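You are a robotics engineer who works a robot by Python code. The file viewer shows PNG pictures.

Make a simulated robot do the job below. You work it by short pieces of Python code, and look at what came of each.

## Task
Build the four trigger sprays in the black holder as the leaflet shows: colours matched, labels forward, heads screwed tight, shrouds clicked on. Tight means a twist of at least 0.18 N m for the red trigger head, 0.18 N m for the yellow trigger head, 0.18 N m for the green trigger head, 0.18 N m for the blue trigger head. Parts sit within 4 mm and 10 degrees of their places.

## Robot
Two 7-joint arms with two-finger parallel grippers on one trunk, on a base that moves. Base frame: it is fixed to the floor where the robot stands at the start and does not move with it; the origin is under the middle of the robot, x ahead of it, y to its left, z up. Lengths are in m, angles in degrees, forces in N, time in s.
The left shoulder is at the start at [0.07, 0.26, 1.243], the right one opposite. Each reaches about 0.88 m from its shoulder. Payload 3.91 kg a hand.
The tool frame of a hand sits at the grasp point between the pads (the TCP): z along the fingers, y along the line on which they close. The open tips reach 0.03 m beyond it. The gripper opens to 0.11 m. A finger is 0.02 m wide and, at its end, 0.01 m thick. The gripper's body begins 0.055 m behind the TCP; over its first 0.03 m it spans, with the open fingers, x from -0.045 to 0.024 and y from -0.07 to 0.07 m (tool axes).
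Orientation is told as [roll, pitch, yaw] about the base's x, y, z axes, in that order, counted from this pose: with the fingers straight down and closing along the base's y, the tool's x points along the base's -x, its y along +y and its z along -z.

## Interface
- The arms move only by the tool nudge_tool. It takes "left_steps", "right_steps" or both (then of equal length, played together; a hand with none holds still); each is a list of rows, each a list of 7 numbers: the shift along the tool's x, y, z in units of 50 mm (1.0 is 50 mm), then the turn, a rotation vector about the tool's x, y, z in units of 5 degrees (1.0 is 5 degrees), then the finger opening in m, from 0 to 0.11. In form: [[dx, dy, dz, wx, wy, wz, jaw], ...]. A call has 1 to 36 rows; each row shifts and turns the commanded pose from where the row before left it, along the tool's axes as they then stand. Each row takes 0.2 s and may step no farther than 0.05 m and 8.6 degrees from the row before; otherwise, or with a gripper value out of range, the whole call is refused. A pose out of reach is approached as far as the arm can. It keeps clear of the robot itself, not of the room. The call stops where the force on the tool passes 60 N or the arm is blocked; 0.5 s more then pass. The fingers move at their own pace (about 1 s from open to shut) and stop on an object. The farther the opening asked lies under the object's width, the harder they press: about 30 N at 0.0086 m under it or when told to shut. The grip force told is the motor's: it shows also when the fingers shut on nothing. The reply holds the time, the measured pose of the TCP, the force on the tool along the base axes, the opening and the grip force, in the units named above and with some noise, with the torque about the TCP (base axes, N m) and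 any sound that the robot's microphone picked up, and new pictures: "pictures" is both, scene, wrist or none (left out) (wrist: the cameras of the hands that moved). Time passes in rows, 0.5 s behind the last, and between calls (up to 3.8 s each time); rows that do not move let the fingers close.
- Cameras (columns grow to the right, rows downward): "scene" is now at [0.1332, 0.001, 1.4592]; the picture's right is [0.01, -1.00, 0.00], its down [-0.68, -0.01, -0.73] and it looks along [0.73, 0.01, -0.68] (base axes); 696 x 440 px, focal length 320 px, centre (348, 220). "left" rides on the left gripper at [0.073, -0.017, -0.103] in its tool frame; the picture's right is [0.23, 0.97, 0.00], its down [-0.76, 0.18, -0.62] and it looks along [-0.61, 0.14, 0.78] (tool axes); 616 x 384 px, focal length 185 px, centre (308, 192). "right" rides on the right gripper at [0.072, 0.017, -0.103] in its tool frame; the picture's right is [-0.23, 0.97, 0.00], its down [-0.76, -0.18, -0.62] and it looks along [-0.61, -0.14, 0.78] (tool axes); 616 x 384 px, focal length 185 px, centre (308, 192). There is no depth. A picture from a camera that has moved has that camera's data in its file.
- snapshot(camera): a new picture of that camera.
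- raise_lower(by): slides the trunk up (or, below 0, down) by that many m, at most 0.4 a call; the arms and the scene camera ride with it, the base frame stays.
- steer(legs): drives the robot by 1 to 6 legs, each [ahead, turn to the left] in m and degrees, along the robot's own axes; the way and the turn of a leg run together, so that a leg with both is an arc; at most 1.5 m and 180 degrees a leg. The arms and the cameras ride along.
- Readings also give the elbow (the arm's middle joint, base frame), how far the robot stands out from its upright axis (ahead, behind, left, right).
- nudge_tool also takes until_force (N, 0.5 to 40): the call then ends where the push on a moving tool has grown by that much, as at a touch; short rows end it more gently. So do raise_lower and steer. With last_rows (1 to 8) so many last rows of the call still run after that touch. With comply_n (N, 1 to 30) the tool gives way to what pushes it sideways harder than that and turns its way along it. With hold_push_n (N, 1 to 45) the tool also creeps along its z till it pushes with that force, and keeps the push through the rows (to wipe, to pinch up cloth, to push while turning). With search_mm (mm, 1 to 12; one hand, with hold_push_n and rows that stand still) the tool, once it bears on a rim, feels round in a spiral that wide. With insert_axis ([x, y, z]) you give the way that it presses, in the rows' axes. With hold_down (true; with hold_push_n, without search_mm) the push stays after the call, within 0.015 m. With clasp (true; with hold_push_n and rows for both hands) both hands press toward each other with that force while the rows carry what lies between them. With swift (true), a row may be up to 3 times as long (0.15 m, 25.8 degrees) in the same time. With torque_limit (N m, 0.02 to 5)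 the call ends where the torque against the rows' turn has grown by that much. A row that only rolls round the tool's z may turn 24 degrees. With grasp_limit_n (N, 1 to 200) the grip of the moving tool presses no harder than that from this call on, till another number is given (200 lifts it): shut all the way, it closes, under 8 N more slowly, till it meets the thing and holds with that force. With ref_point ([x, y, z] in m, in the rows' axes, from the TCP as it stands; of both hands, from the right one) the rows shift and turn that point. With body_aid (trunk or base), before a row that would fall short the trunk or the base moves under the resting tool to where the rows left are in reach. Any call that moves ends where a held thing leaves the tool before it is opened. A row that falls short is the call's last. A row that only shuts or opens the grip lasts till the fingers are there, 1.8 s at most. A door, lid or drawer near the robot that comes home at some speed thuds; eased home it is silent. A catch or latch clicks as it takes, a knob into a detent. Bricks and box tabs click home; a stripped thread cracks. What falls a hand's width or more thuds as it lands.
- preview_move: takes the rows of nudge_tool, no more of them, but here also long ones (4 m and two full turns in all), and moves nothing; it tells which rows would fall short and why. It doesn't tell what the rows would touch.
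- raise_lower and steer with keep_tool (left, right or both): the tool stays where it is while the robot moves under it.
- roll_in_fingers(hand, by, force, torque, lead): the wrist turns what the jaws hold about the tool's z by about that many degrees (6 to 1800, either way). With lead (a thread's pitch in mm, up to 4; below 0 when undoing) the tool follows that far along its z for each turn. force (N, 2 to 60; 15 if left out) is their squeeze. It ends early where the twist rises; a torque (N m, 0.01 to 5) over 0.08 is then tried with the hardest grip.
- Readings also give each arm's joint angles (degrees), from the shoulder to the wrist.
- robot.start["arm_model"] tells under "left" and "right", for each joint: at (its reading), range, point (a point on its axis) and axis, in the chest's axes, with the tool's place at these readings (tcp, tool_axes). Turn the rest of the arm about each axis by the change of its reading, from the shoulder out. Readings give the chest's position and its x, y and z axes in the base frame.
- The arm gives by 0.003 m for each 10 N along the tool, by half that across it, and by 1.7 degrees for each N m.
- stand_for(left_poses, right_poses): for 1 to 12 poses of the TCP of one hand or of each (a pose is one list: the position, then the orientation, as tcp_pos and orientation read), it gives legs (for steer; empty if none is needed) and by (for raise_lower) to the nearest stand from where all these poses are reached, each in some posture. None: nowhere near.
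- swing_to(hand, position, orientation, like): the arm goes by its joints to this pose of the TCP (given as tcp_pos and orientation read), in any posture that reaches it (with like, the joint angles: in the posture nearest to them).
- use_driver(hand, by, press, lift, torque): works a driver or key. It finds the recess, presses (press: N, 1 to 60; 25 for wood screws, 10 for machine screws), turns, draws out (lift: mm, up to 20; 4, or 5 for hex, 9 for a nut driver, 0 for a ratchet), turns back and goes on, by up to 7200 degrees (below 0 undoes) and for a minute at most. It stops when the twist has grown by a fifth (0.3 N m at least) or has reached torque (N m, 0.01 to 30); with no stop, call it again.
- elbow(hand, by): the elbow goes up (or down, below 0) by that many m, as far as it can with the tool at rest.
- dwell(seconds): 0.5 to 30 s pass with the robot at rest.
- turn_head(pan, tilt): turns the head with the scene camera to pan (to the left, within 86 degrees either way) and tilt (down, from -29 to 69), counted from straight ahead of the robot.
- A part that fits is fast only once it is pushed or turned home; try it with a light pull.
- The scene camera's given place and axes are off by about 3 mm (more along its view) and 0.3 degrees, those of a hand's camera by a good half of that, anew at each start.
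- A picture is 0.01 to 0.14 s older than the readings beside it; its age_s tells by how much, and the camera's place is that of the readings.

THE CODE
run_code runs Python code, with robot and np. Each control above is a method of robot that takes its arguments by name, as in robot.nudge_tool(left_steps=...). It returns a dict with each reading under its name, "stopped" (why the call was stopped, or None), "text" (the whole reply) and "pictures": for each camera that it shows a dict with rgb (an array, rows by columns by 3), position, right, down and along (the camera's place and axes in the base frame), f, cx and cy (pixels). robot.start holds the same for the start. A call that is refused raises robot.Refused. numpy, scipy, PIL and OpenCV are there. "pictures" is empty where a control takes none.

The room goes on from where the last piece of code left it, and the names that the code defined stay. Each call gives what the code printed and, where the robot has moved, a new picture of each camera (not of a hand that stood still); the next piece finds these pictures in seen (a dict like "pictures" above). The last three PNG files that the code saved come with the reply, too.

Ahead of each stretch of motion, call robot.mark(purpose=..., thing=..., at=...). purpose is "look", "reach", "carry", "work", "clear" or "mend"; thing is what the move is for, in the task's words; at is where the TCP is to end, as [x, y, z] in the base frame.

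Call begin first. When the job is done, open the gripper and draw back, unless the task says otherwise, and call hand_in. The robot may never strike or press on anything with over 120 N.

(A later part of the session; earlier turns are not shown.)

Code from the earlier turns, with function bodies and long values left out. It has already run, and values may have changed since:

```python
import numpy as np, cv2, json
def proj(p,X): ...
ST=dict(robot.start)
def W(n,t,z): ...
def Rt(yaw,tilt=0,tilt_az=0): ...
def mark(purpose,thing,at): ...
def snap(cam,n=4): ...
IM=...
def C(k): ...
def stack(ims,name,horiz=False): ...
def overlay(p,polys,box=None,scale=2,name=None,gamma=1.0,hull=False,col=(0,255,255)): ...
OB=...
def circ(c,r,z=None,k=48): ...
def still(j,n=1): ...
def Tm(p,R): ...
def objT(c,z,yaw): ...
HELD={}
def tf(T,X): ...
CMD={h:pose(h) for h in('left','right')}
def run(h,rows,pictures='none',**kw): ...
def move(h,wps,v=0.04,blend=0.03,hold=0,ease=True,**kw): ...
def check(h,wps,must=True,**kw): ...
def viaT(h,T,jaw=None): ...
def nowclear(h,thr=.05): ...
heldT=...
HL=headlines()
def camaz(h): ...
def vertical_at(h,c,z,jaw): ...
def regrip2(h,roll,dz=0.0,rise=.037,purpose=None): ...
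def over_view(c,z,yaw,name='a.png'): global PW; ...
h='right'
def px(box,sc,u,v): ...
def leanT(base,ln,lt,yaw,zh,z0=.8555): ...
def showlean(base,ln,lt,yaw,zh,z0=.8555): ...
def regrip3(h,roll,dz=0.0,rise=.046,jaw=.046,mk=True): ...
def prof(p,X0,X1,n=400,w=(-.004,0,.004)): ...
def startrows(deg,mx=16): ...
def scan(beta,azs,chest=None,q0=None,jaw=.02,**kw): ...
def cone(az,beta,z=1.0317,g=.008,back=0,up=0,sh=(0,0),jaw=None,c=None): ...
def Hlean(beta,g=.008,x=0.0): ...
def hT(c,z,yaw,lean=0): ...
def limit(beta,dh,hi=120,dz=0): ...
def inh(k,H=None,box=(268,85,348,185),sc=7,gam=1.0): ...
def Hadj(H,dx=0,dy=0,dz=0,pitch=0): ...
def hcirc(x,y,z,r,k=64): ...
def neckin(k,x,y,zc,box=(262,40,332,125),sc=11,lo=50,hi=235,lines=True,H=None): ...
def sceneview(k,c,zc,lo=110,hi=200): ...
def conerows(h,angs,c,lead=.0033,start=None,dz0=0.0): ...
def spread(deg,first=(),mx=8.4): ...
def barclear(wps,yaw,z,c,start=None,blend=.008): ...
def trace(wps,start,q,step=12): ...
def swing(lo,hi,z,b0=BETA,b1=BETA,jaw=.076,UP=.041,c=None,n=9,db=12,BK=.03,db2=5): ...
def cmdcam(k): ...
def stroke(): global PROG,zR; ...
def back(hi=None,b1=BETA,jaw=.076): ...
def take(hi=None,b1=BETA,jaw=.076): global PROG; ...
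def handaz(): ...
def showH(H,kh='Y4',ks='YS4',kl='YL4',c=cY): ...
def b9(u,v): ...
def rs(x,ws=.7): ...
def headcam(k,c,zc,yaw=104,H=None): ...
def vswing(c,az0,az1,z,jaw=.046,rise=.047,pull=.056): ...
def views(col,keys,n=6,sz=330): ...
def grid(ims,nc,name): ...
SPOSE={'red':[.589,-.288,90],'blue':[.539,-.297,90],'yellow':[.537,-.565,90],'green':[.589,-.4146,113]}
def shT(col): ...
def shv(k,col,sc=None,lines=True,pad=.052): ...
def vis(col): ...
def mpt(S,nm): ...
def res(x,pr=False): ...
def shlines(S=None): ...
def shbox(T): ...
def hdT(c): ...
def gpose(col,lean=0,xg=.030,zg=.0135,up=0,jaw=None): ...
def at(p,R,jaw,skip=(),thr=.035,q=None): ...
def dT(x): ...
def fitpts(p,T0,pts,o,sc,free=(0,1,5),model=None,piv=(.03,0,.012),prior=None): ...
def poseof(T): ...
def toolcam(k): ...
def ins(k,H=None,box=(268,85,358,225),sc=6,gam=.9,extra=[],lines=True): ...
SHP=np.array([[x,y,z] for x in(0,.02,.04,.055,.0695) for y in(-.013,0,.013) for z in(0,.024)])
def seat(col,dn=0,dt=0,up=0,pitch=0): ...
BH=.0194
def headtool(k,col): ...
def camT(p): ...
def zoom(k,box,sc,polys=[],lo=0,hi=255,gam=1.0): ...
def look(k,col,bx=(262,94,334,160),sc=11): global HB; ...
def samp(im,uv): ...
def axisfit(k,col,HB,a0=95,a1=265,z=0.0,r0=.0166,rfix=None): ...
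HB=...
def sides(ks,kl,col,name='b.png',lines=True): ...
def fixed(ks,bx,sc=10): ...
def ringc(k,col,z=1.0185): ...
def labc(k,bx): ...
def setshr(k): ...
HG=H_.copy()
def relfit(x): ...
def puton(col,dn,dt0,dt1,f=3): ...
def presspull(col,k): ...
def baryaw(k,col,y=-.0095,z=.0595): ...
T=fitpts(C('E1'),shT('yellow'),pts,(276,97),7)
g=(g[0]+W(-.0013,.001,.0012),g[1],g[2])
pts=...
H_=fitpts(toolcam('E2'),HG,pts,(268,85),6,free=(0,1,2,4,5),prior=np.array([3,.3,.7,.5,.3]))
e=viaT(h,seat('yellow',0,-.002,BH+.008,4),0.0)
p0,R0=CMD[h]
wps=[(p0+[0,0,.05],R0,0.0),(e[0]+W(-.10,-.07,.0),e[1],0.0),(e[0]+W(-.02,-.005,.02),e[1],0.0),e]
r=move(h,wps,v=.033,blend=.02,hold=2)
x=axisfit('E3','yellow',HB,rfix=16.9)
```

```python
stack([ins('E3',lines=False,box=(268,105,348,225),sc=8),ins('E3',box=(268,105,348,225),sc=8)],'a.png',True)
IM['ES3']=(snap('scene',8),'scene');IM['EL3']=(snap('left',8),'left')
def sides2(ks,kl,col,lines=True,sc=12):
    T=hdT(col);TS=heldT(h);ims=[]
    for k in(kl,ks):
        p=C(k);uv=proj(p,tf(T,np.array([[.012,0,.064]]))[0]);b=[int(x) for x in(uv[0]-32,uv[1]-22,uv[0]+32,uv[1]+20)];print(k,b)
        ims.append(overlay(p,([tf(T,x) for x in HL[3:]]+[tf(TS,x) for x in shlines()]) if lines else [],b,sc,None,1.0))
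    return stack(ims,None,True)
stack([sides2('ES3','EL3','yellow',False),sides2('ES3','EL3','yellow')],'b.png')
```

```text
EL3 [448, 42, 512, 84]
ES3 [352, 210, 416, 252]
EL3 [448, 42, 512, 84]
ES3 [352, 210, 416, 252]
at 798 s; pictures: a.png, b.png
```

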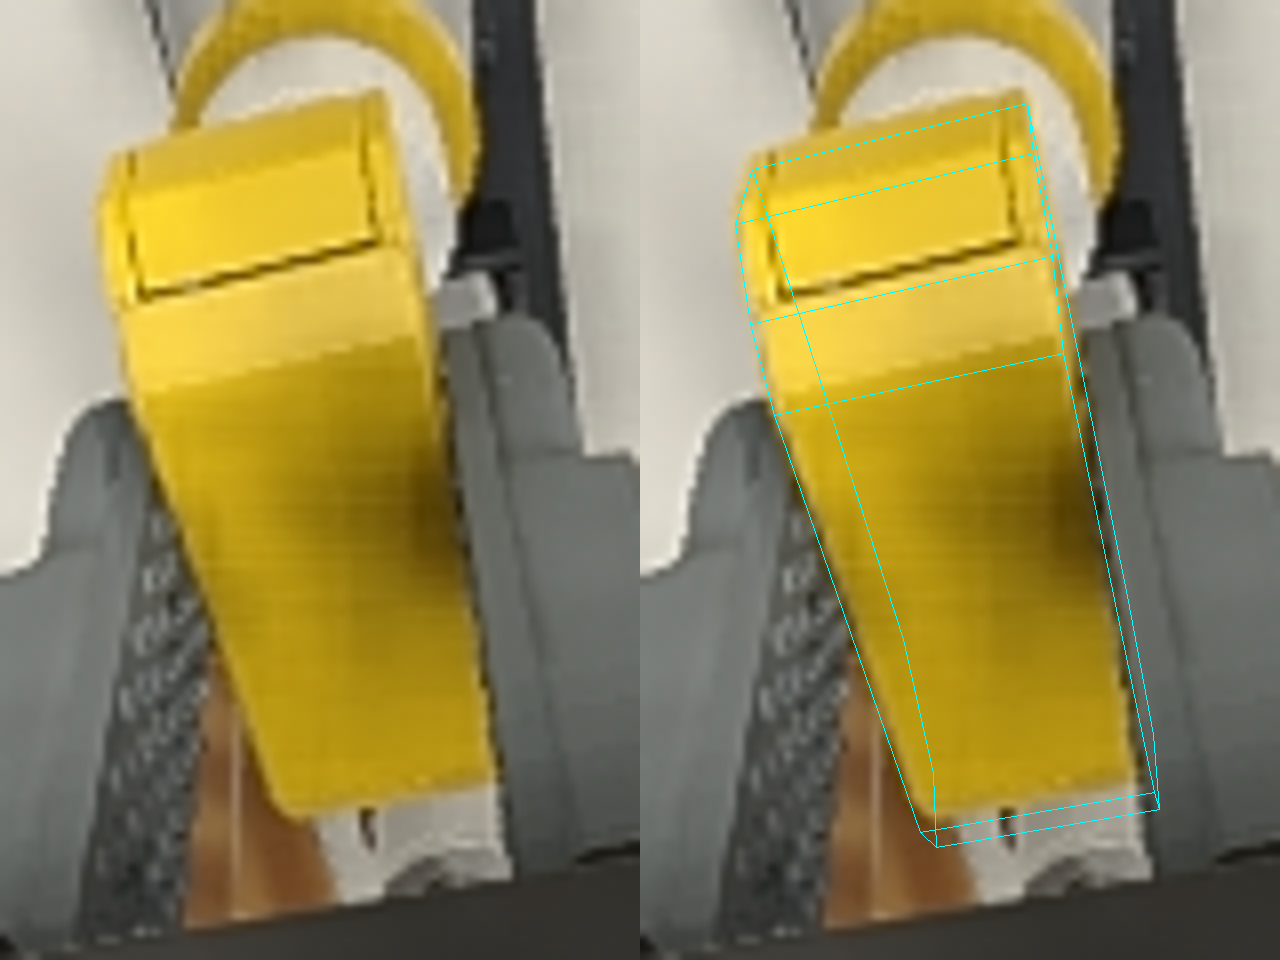

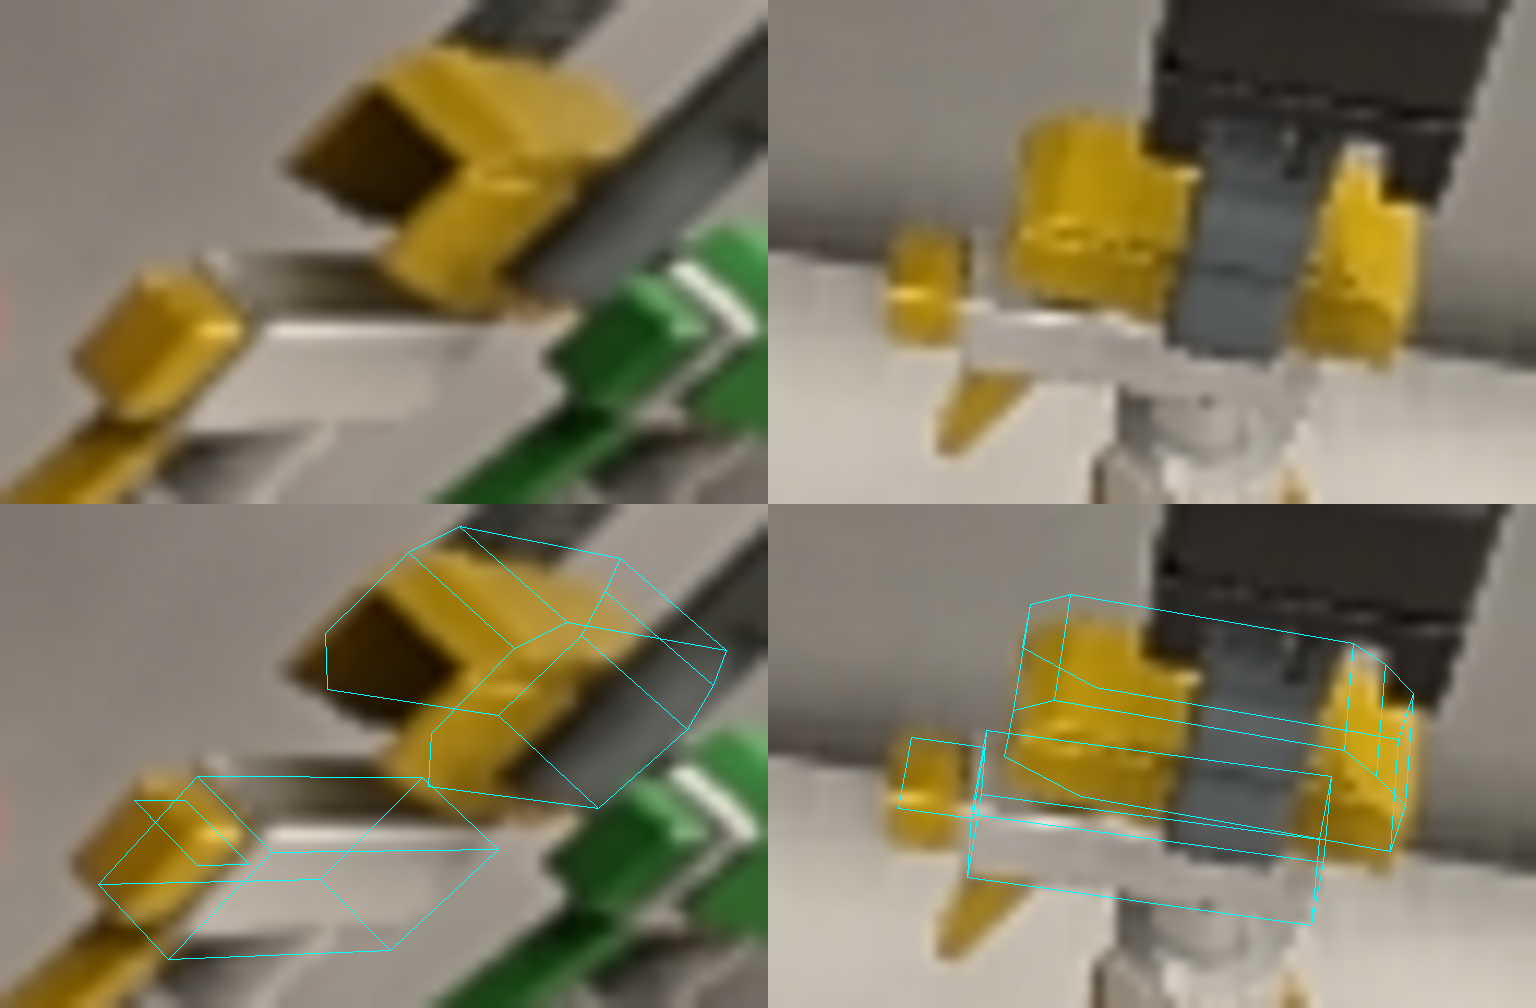

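```python
pts={'A-':(111,155),'A+':(384,88),'Bi-':(129,200),'Bi+':(366,143),'Ci-':(141,300),'Ci+':(378,238),'D-':(146,393),'D+':(418,330),'F-':(288,818)}
HY0=HELD[h].copy()
Ha=fitpts(toolcam('E3'),HY0,pts,(268,105),8,free=(0,1,2,4),prior=np.array([5,.3,10,5]))
Hb=fitpts(toolcam('E3'),HY0,pts,(268,105),8,free=(0,2))
Hc=fitpts(toolcam('E3'),HY0,pts,(268,105),8,free=(2,))
HELD[h]=Hb
stack([ins('E3',H=Ha,box=(268,105,348,225),sc=7),ins('E3',H=Hb,box=(268,105,348,225),sc=7)],'a.png',True)
stack([sides2('ES3','EL3','yellow')],'b.png')
x=axisfit('E3','yellow',HB,rfix=16.9);relfit(x);x=axisfit('E3','yellow',HB);relfit(x)
```

```text
fit {'x': np.float64(0.04), 'y': np.float64(-0.13), 'z': np.float64(-4.56), 'P': np.float64(0.29)} rms px 0.43 sd [0.24 0.11 0.54 0.41]
fit {'x': np.float64(-0.08), 'z': np.float64(-4.13)} rms px 0.45 sd [0.18 0.42]
fit {'z': np.float64(-4.29)} rms px 0.45 sd [0.2]
EL3 [448, 42, 512, 84]
ES3 [352, 210, 416, 252]
E3 n 36 collar centre vs model mm [ 2.19 -0.21 16.9 ] rms 0.13
  rel by collar [-6.47 -0.17 23.12]
E3 n 36 collar centre vs model mm [ 2.46 -0.28 17.14] rms 0.12
  rel by collar [-6.75 -0.1  23.12]
at 798 s; pictures: a.png, b.png
```

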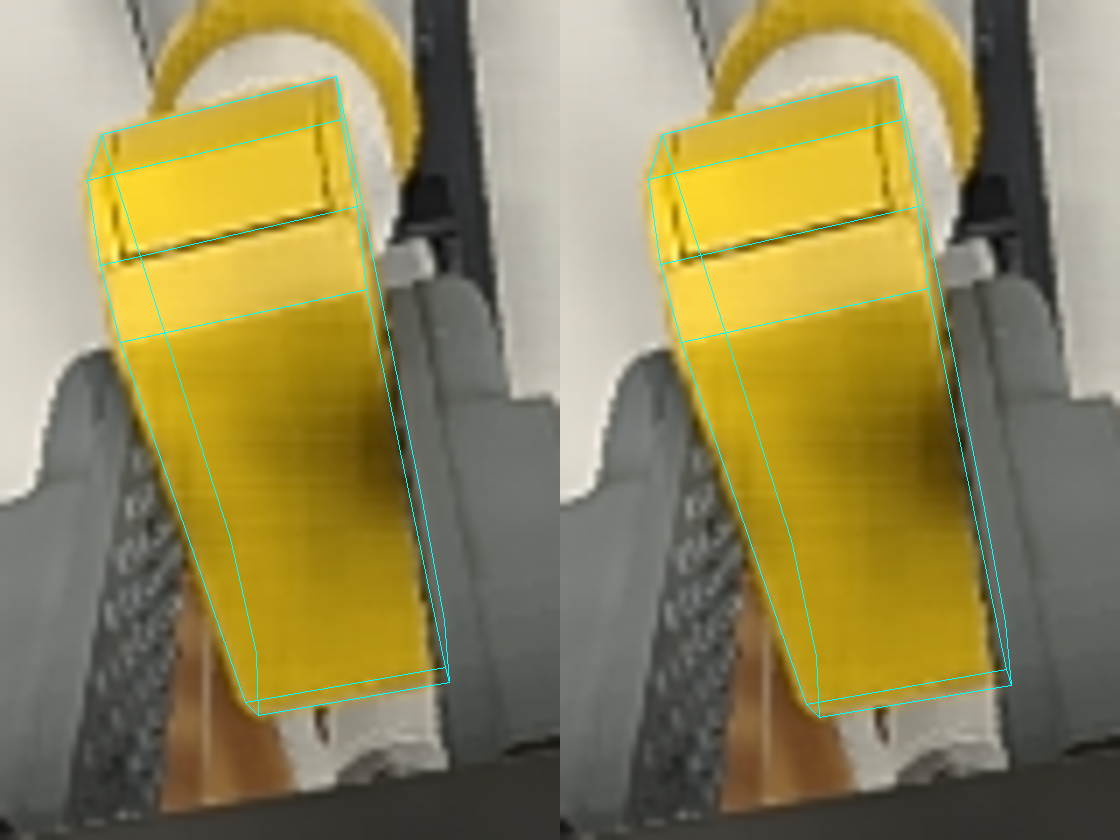

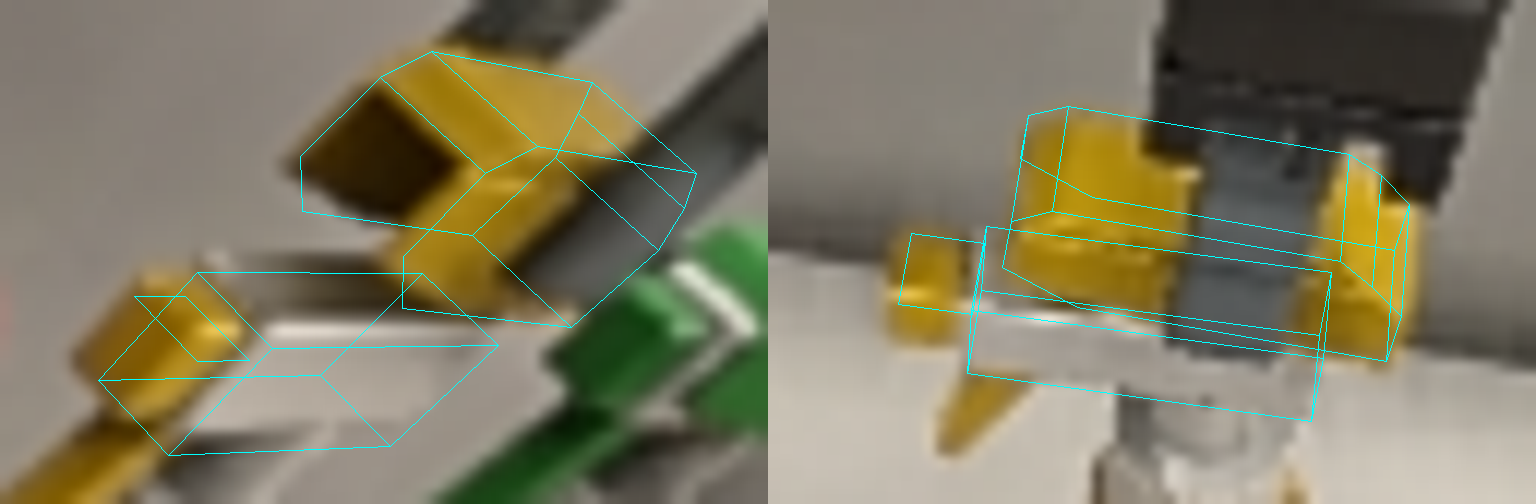

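```python
HELD[h]=Hc;col='yellow';dn,dt0,dt1=-.0004,-.0015,.0012
wps=[viaT(h,seat(col,dn,dt0,BH+.0025,4),0.0),viaT(h,seat(col,dn,dt0,BH-.003,4),0.0),viaT(h,seat(col,dn,(dt0+dt1)/2,.011,0),0.0),viaT(h,seat(col,dn,dt1,.008,0),0.0),viaT(h,seat(col,dn,dt1,-.002,0),0.0)]
r=move(h,wps,v=.0042,blend=.001,until_force=3,ease=False)
look('E4','yellow')
IM['ES4']=(snap('scene',4),'scene');IM['EL4']=(snap('left',4),'left')
stack([sides('ES4','EL4','yellow',None,False)],'b.png')
```

```text
t 800.5 stopped: stopped in row 11 (right hand): the force on the tool changed by as much as was asked; the commanded pose now lies on the row's line, as far along as the tool got
  right [ 0.8015 -0.23    1.1014] F [-0.7  0.7  1.2] T [ 0.18  0.18 -0.01] gap 0.0258 gf 30.0 q [95.7, 3.3, -111.8, 75.8, -70.1, 10.8, 80.1]
   right joints allow a turn about the tool's z of : [90.0, -270.0]
   heard : snap
   stopped in row 11 (right hand) : the force on the tool changed by as much as was asked; the commanded pose now lies on the row's line, as far along as the tool got
  (on the line) actual-cmd right [ 2.3 -1.3 -0.1] [0.26 0.14 0.07]
shroud vs seat (model) mm [-0.  -1.8  1.8] rot [ 0.1 -0.3  0.1]
at 801 s; pictures: scene, right, a.png, b.png
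```

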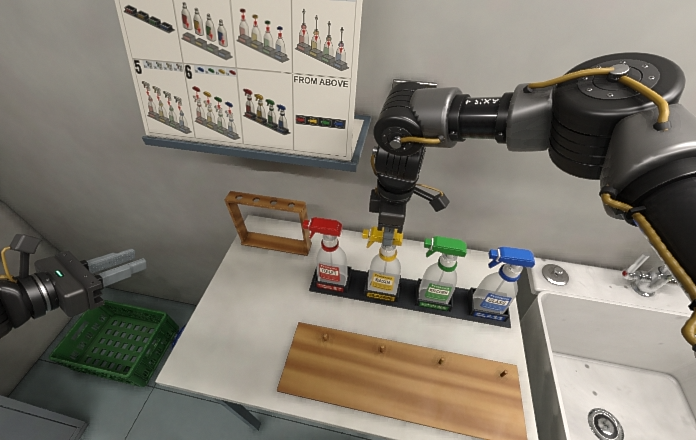

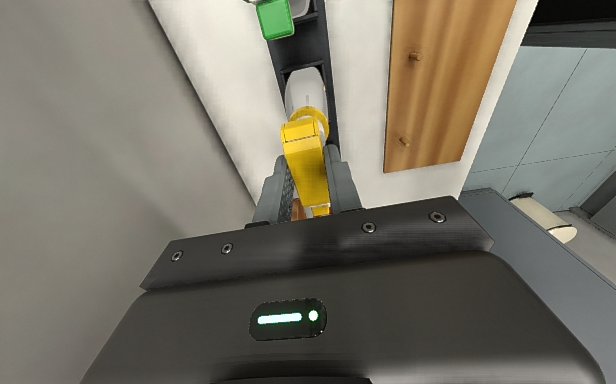

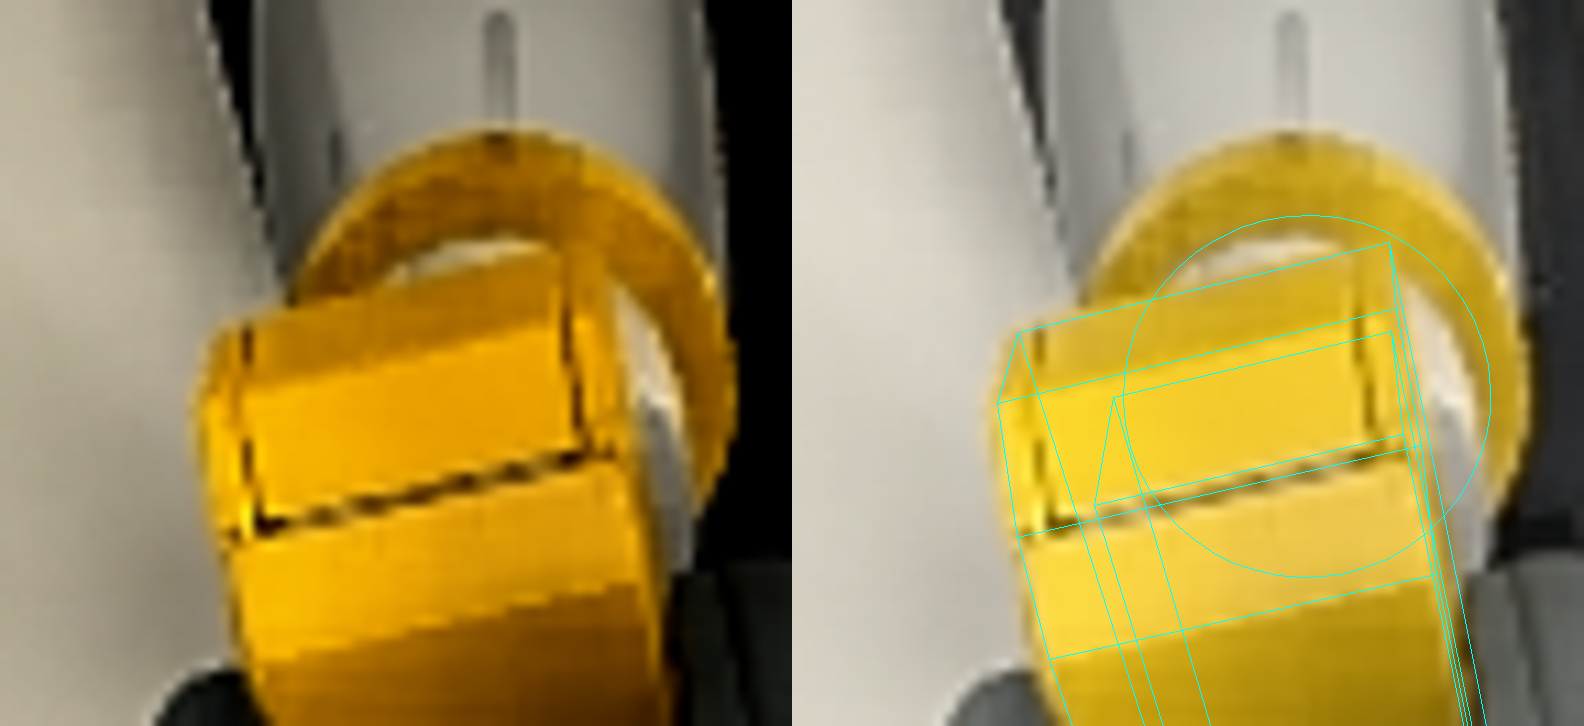

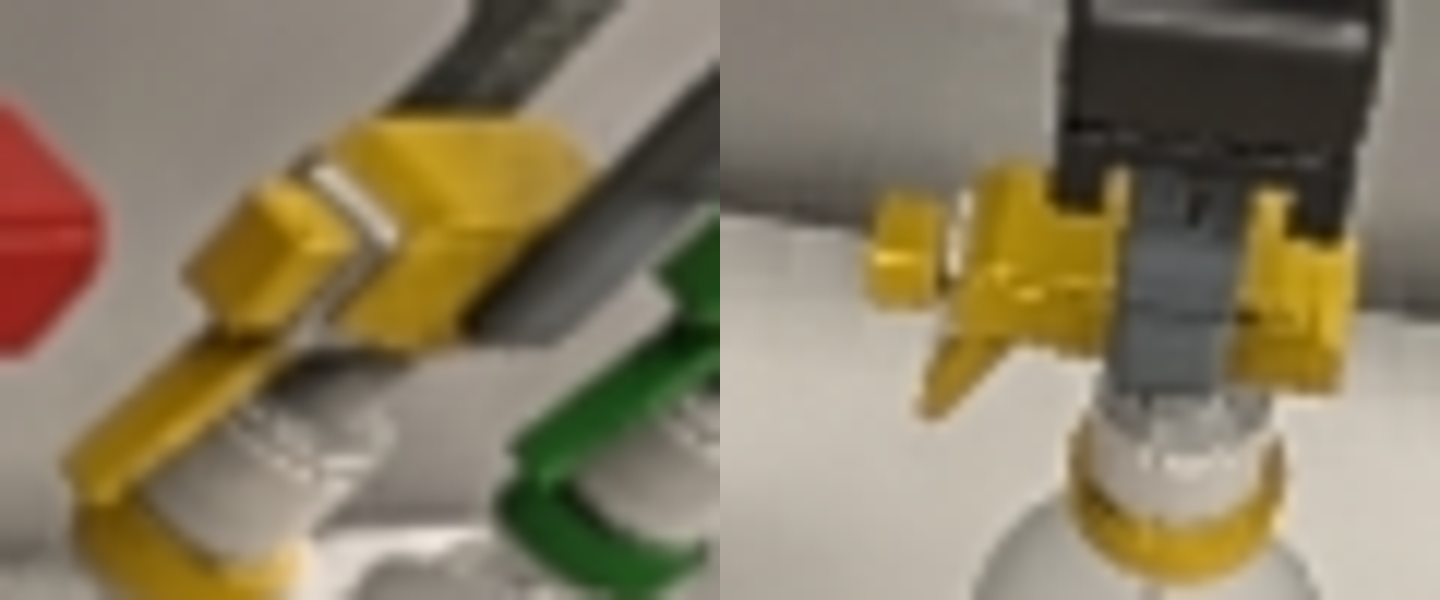

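```python
pb=presspull('yellow','EP')
bx=(262,54,344,160)
stack([zoom('EPw0',bx,8),zoom('EPw1',bx,8)],'a.png',True)
fixed(['EPa','EPb'],(350,215,420,310),9).save('b.png')
```

```text
t 801.4 stopped: None
  right [ 0.801  -0.2315  1.1027] F [-0.5  0.1 10. ] T [ 0.14  0.2  -0.01] gap 0.0258 gf 29.4 q [95.6, 3.3, -111.8, 75.7, -70.0, 10.6, 80.1]
   right_mean force : [-0.16, -0.73, 8.58]
   right joints allow a turn about the tool's z of : [90.0, -270.0]
  actual-cmd right [-0.7 -1.4  3.5] [ 0.42 -0.01  0.05]
t 802.6 stopped: None
  right [ 0.8012 -0.2307  1.1072] F [-1.4  1.4 -0.4] T [0.14 0.12 0.04] gap 0.0258 gf 29.7 q [96.0, 3.3, -111.5, 76.0, -70.5, 10.9, 80.2]
   right_mean force : [-0.74, 0.11, -1.08]
   right joints allow a turn about the tool's z of : [90.0, -270.0]
  actual-cmd right [ 1.3 -2.3 -0.7] [0.23 0.18 0.13]
at 803 s; pictures: scene, right, a.png, b.png
```

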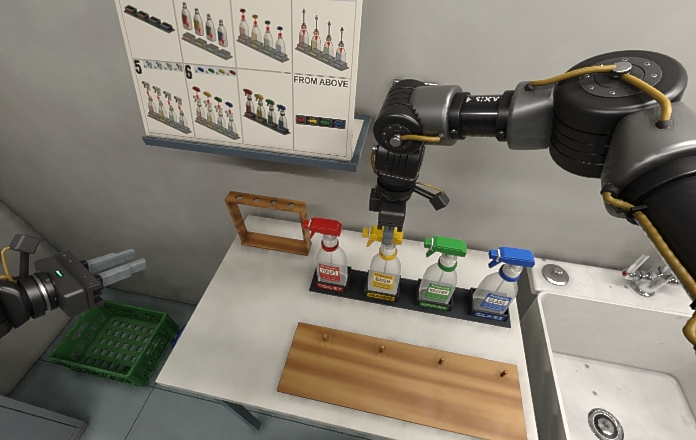

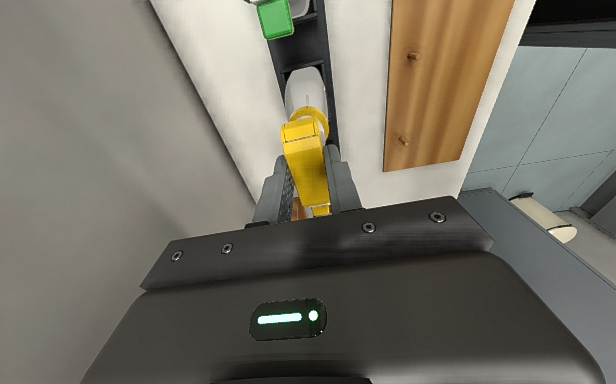

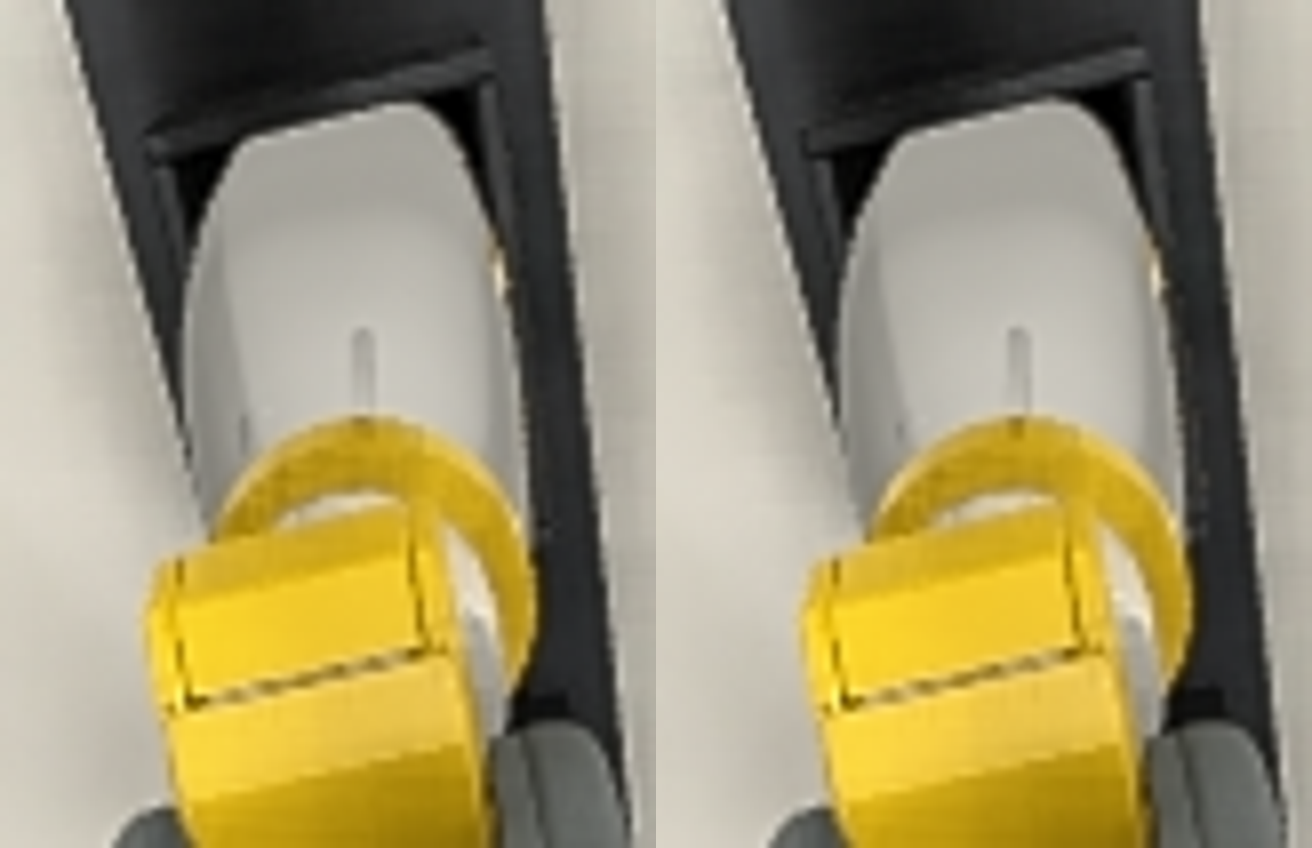

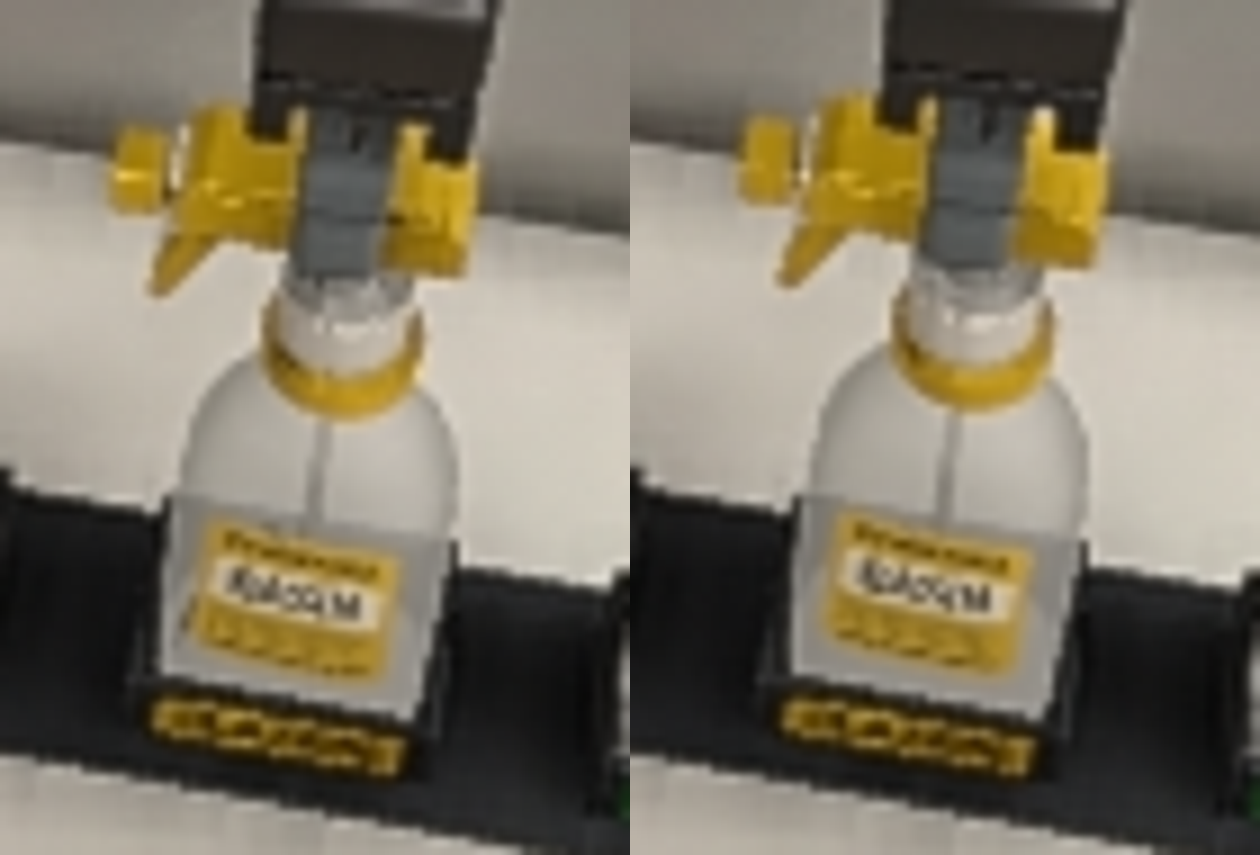

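```python
p0,R0=CMD[h];e=(p0+W(-.0015,.0015,-.0045),R0,0.0)
mark('work','yellow shroud',e[0])
r=move(h,[(p0+W(-.0015,.0015,-.001),R0,0.0),e],v=.0025,blend=.0005,until_force=2.5)
assert abs(r['right_contact_force'][2])<6
setshr('yellow')
p0,R0=CMD[h]
wps=[(p0+W(0,0,.038),R0,.044),(p0+W(-.09,-.04,.045),R0,.044),(W(.56,-.52,1.15),R0,.044)]
mark('clear','yellow shroud',wps[-1][0])
r=run(h,still(.044,1));assert r['right_finger_gap']>.04;HELD.pop(h)
check(h,wps,blend=.02,thr=.04)
```

```text
t 803.4 stopped: None
  right [ 0.8003 -0.2283  1.1022] F [ 0.8 -0.6  1. ] T [-0.02  0.05  0.03] gap 0.0258 gf 29.8 q [95.7, 2.8, -111.7, 75.6, -70.5, 10.5, 80.4]
   right joints allow a turn about the tool's z of : [90.0, -270.0]
  actual-cmd right [ 1.4 -1.3  0.4] [ 0.08 -0.14  0.13]
t 804.2 stopped: None
  right [ 0.7993 -0.2297  1.1012] F [ 0.2  0.4 -0.6] T [-0.01  0.02  0.02] gap 0.0439 gf 0.0 q [95.6, 2.9, -111.7, 75.6, -70.5, 10.5, 80.3]
   right_mean force : [0.11, 0.18, 0.61]
   right joints allow a turn about the tool's z of : [90.0, -270.0]
  actual-cmd right [ 1.7 -2.6  0.2] [-0.03 -0.06  0.14]
 near: {'shelf': (30, 'motor', 0.06), 'top_yellow': (7, 'f2', 0.0), 'bot_yellow': (33, 'f1', 0.0)} ikerr 28.1 q [ 124.   43. -146.  143.  -51.   -0.   92.]
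   right hand would fall short: row 9, 10, 11 (row 9: joint 3, 4 at its end (1 is at the shoulder); short by 0.034 m and 0.0 degrees; the last pose is in reach with the trunk moved by -0.25 m; with body_aid the robot looks for a place from which the rows are in reach)
Traceback (most recent call last):
  File "code314", line 10, in <module>
    check(h,wps,blend=.02,thr=.04)
    ~~~~~^^^^^^^^^^^^^^^^^^^^^^^^^
  File "code35", line 13, in check
    if must: assert t.startswith('every row'),t
                    ~~~~~~~~~~~~^^^^^^^^^^^^^
AssertionError: right hand would fall short: row 9, 10, 11 (row 9: joint 3, 4 at its end (1 is at the shoulder); short by 0.034 m and 0.0 degrees; the last pose is in reach with the trunk moved by -0.25 m; with body_aid the robot looks for a place from which the rows are in reach)
at 804 s; pictures: scene, right
```

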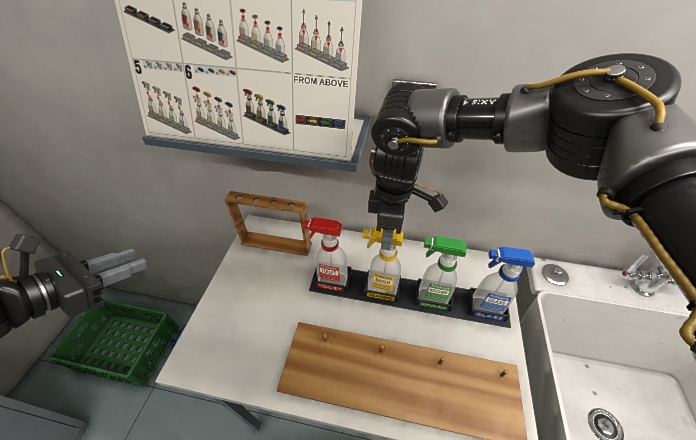

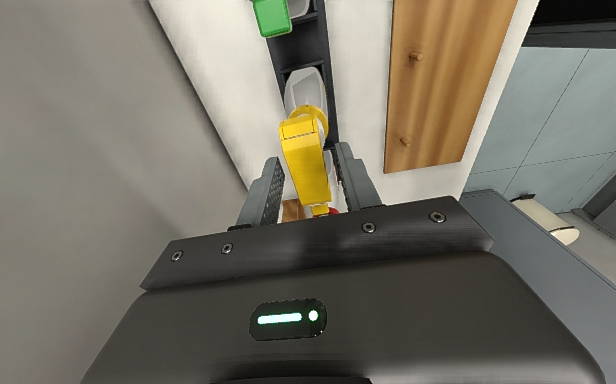

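```python
wps=[(p0+W(0,0,.038),R0,.044),(p0+W(-.09,-.05,.04),R0,.05),(W(.575,-.52,1.0),Rt(90,10,90),.06)]
check(h,wps,blend=.02,thr=.04)
mark('clear','yellow shroud',wps[-1][0])
r=move(h,wps,v=.038,blend=.02,hold=1)
IM['FS']=(snap('scene',8),'scene');IM['FR']=(snap(h,6),h);IM['FL']=(snap('left',6),'left')
overlay(IM['FS'][0],[],(295,205,545,335),6,'a.png')
overlay(IM['FR'][0],[],(0,80,310,384),3,'b.png')
overlay(IM['FL'][0],[],(340,20,560,200),6,'c.png')
```

```text
near: {'shelf': (30, 'motor', 0.06), 'top_yellow': (7, 'f2', 0.0), 'bot_yellow': (33, 'f1', 0.0)} ikerr 0.0 q [  76.   61. -115.  134.  -55.  -27.   71.]
   every row is in reach
t 808.4 stopped: None
  right [ 0.576  -0.5192  0.9975] F [ 0.3 -0.3  0.8] T [-0.01 -0.01 -0.01] gap 0.0597 gf 0.1 q [82.6, 59.8, -123.5, 134.0, -50.4, -26.4, 70.5]
   right joints allow a turn about the tool's z of : [100.0, -240.0]
  actual-cmd right [ 1.4 -1.  -2.3] [ 0.16 -0.04  0.09]
at 808 s; pictures: scene, right, a.png, b.png, c.png
```

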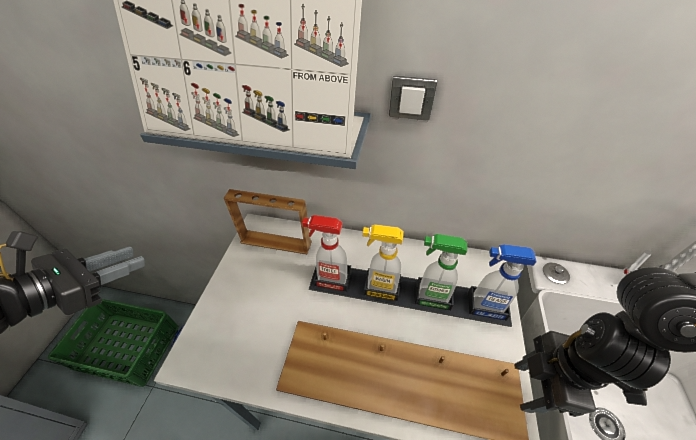

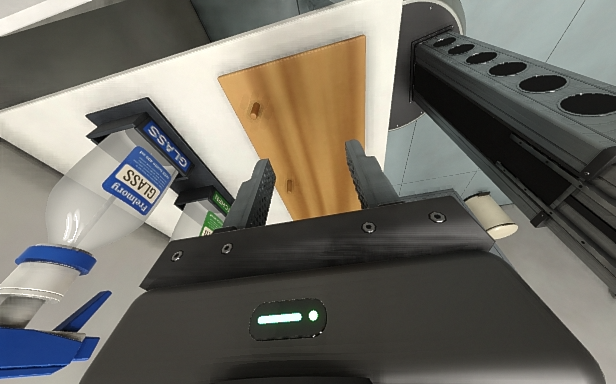

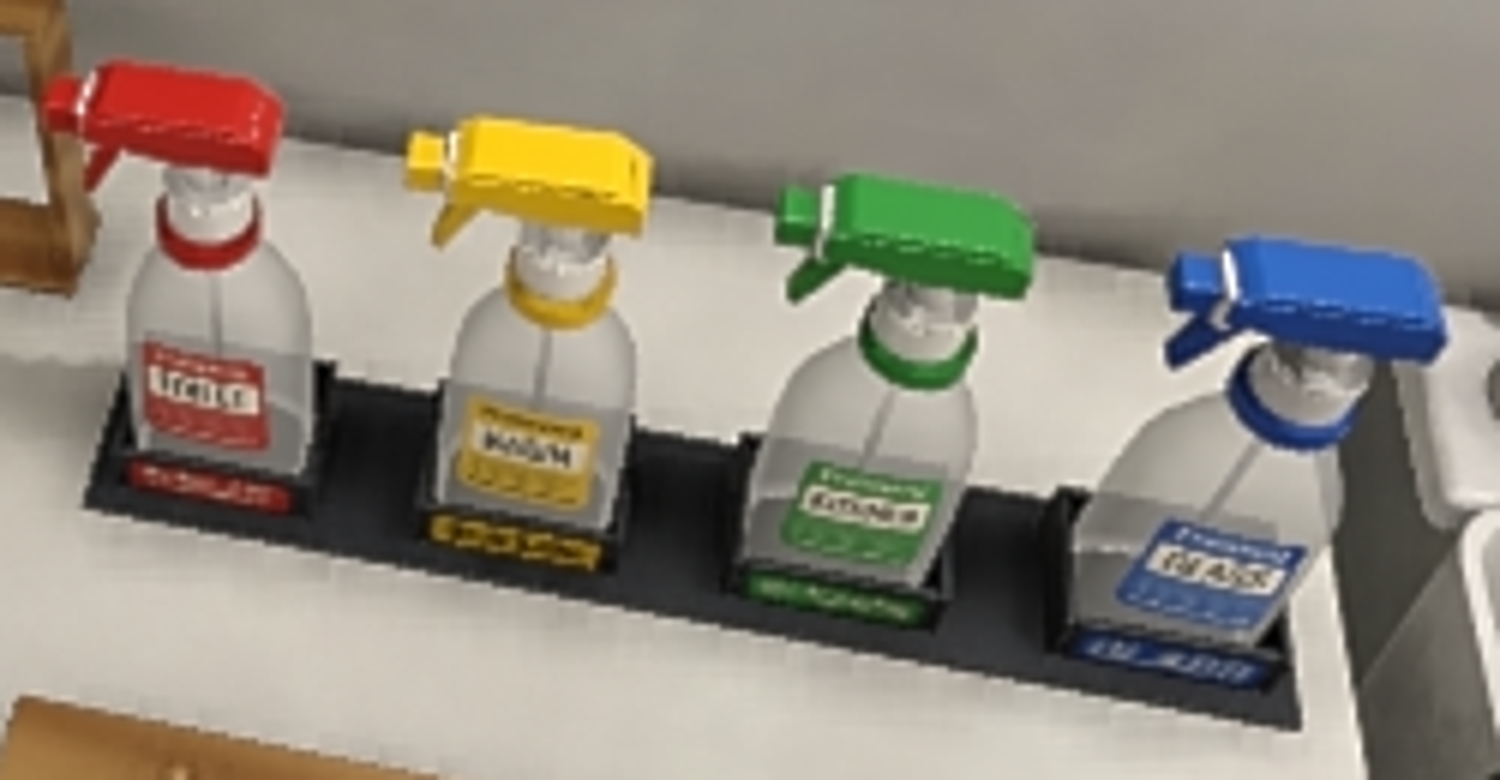

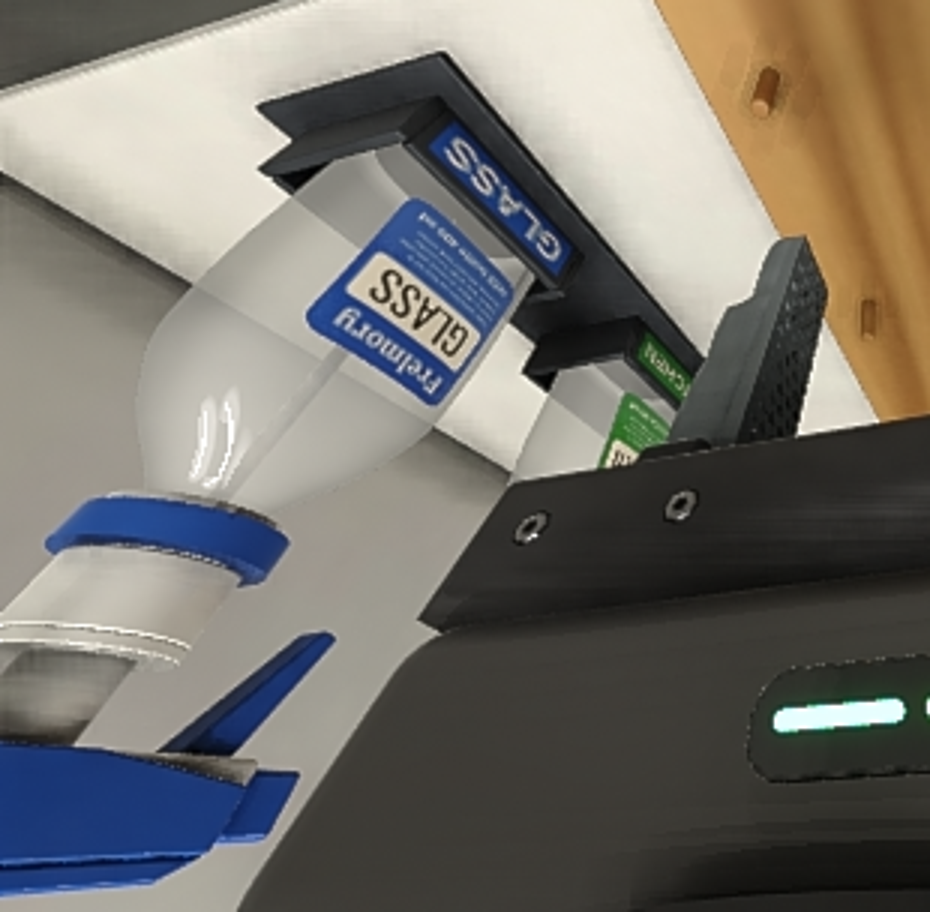

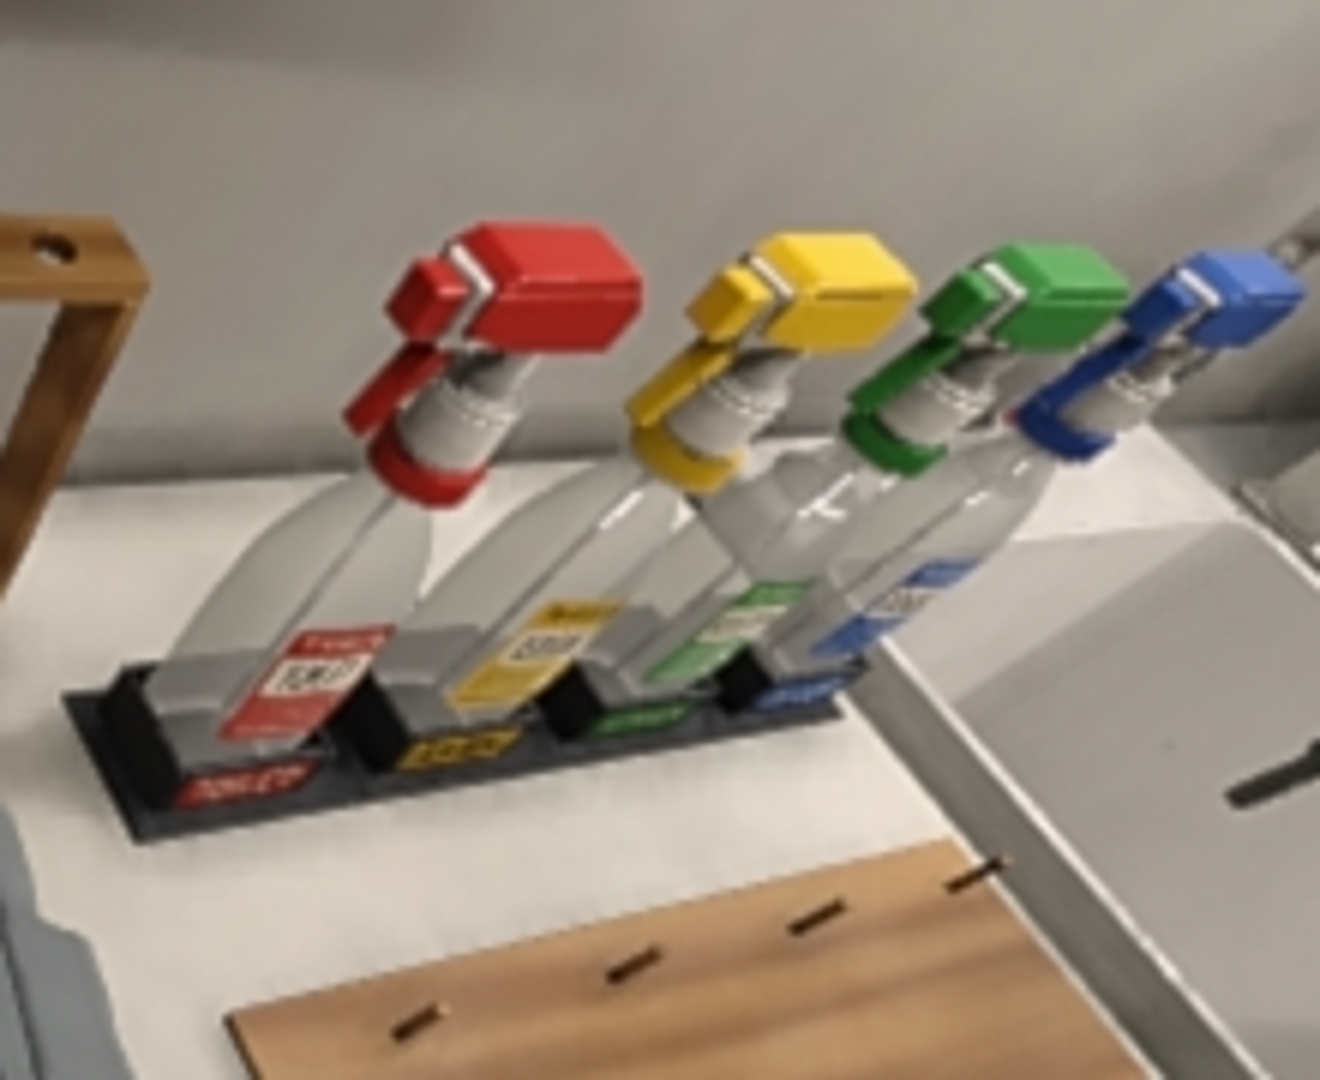

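```python
ST_=Tm(np.array([-.027,0,.0414]),np.eye(3));rowsI=[]
for k,sc,w in(('FS',6,32),('FL',6,32)):
    p=C(k);ims=[]
    for i,c in enumerate(['red','yellow','green','blue']):
        cc=(.799,-.1015-.135*i);T=objT(cc,1.025,90);uv=proj(p,tf(T,np.array([[.012,0,.03]]))[0])
        ims.append(overlay(p,[tf(T@ST_,x) for x in shlines()]+[circ(cc,.021,1.0245)],(uv[0]-w,uv[1]-28,uv[0]+w,uv[1]+28),sc,None,1.0))
    rowsI.append(stack(ims,None,True))
stack(rowsI,'a.png')
overlay(IM['FS'][0],[],(120,0,380,145),6,'b.png')
print(ST['left_finger_gap'],ST['right_finger_gap']);nowclear('right',.12);nowclear('left',.12)
```

```text
0.0281 0.0597
{'table': (117, 'f1'), 'board': (107, 'f1'), 'sink': (114, 'f1'), 'peg3': (80, 'f2')}
{}
at 808 s; pictures: a.png, b.png
```

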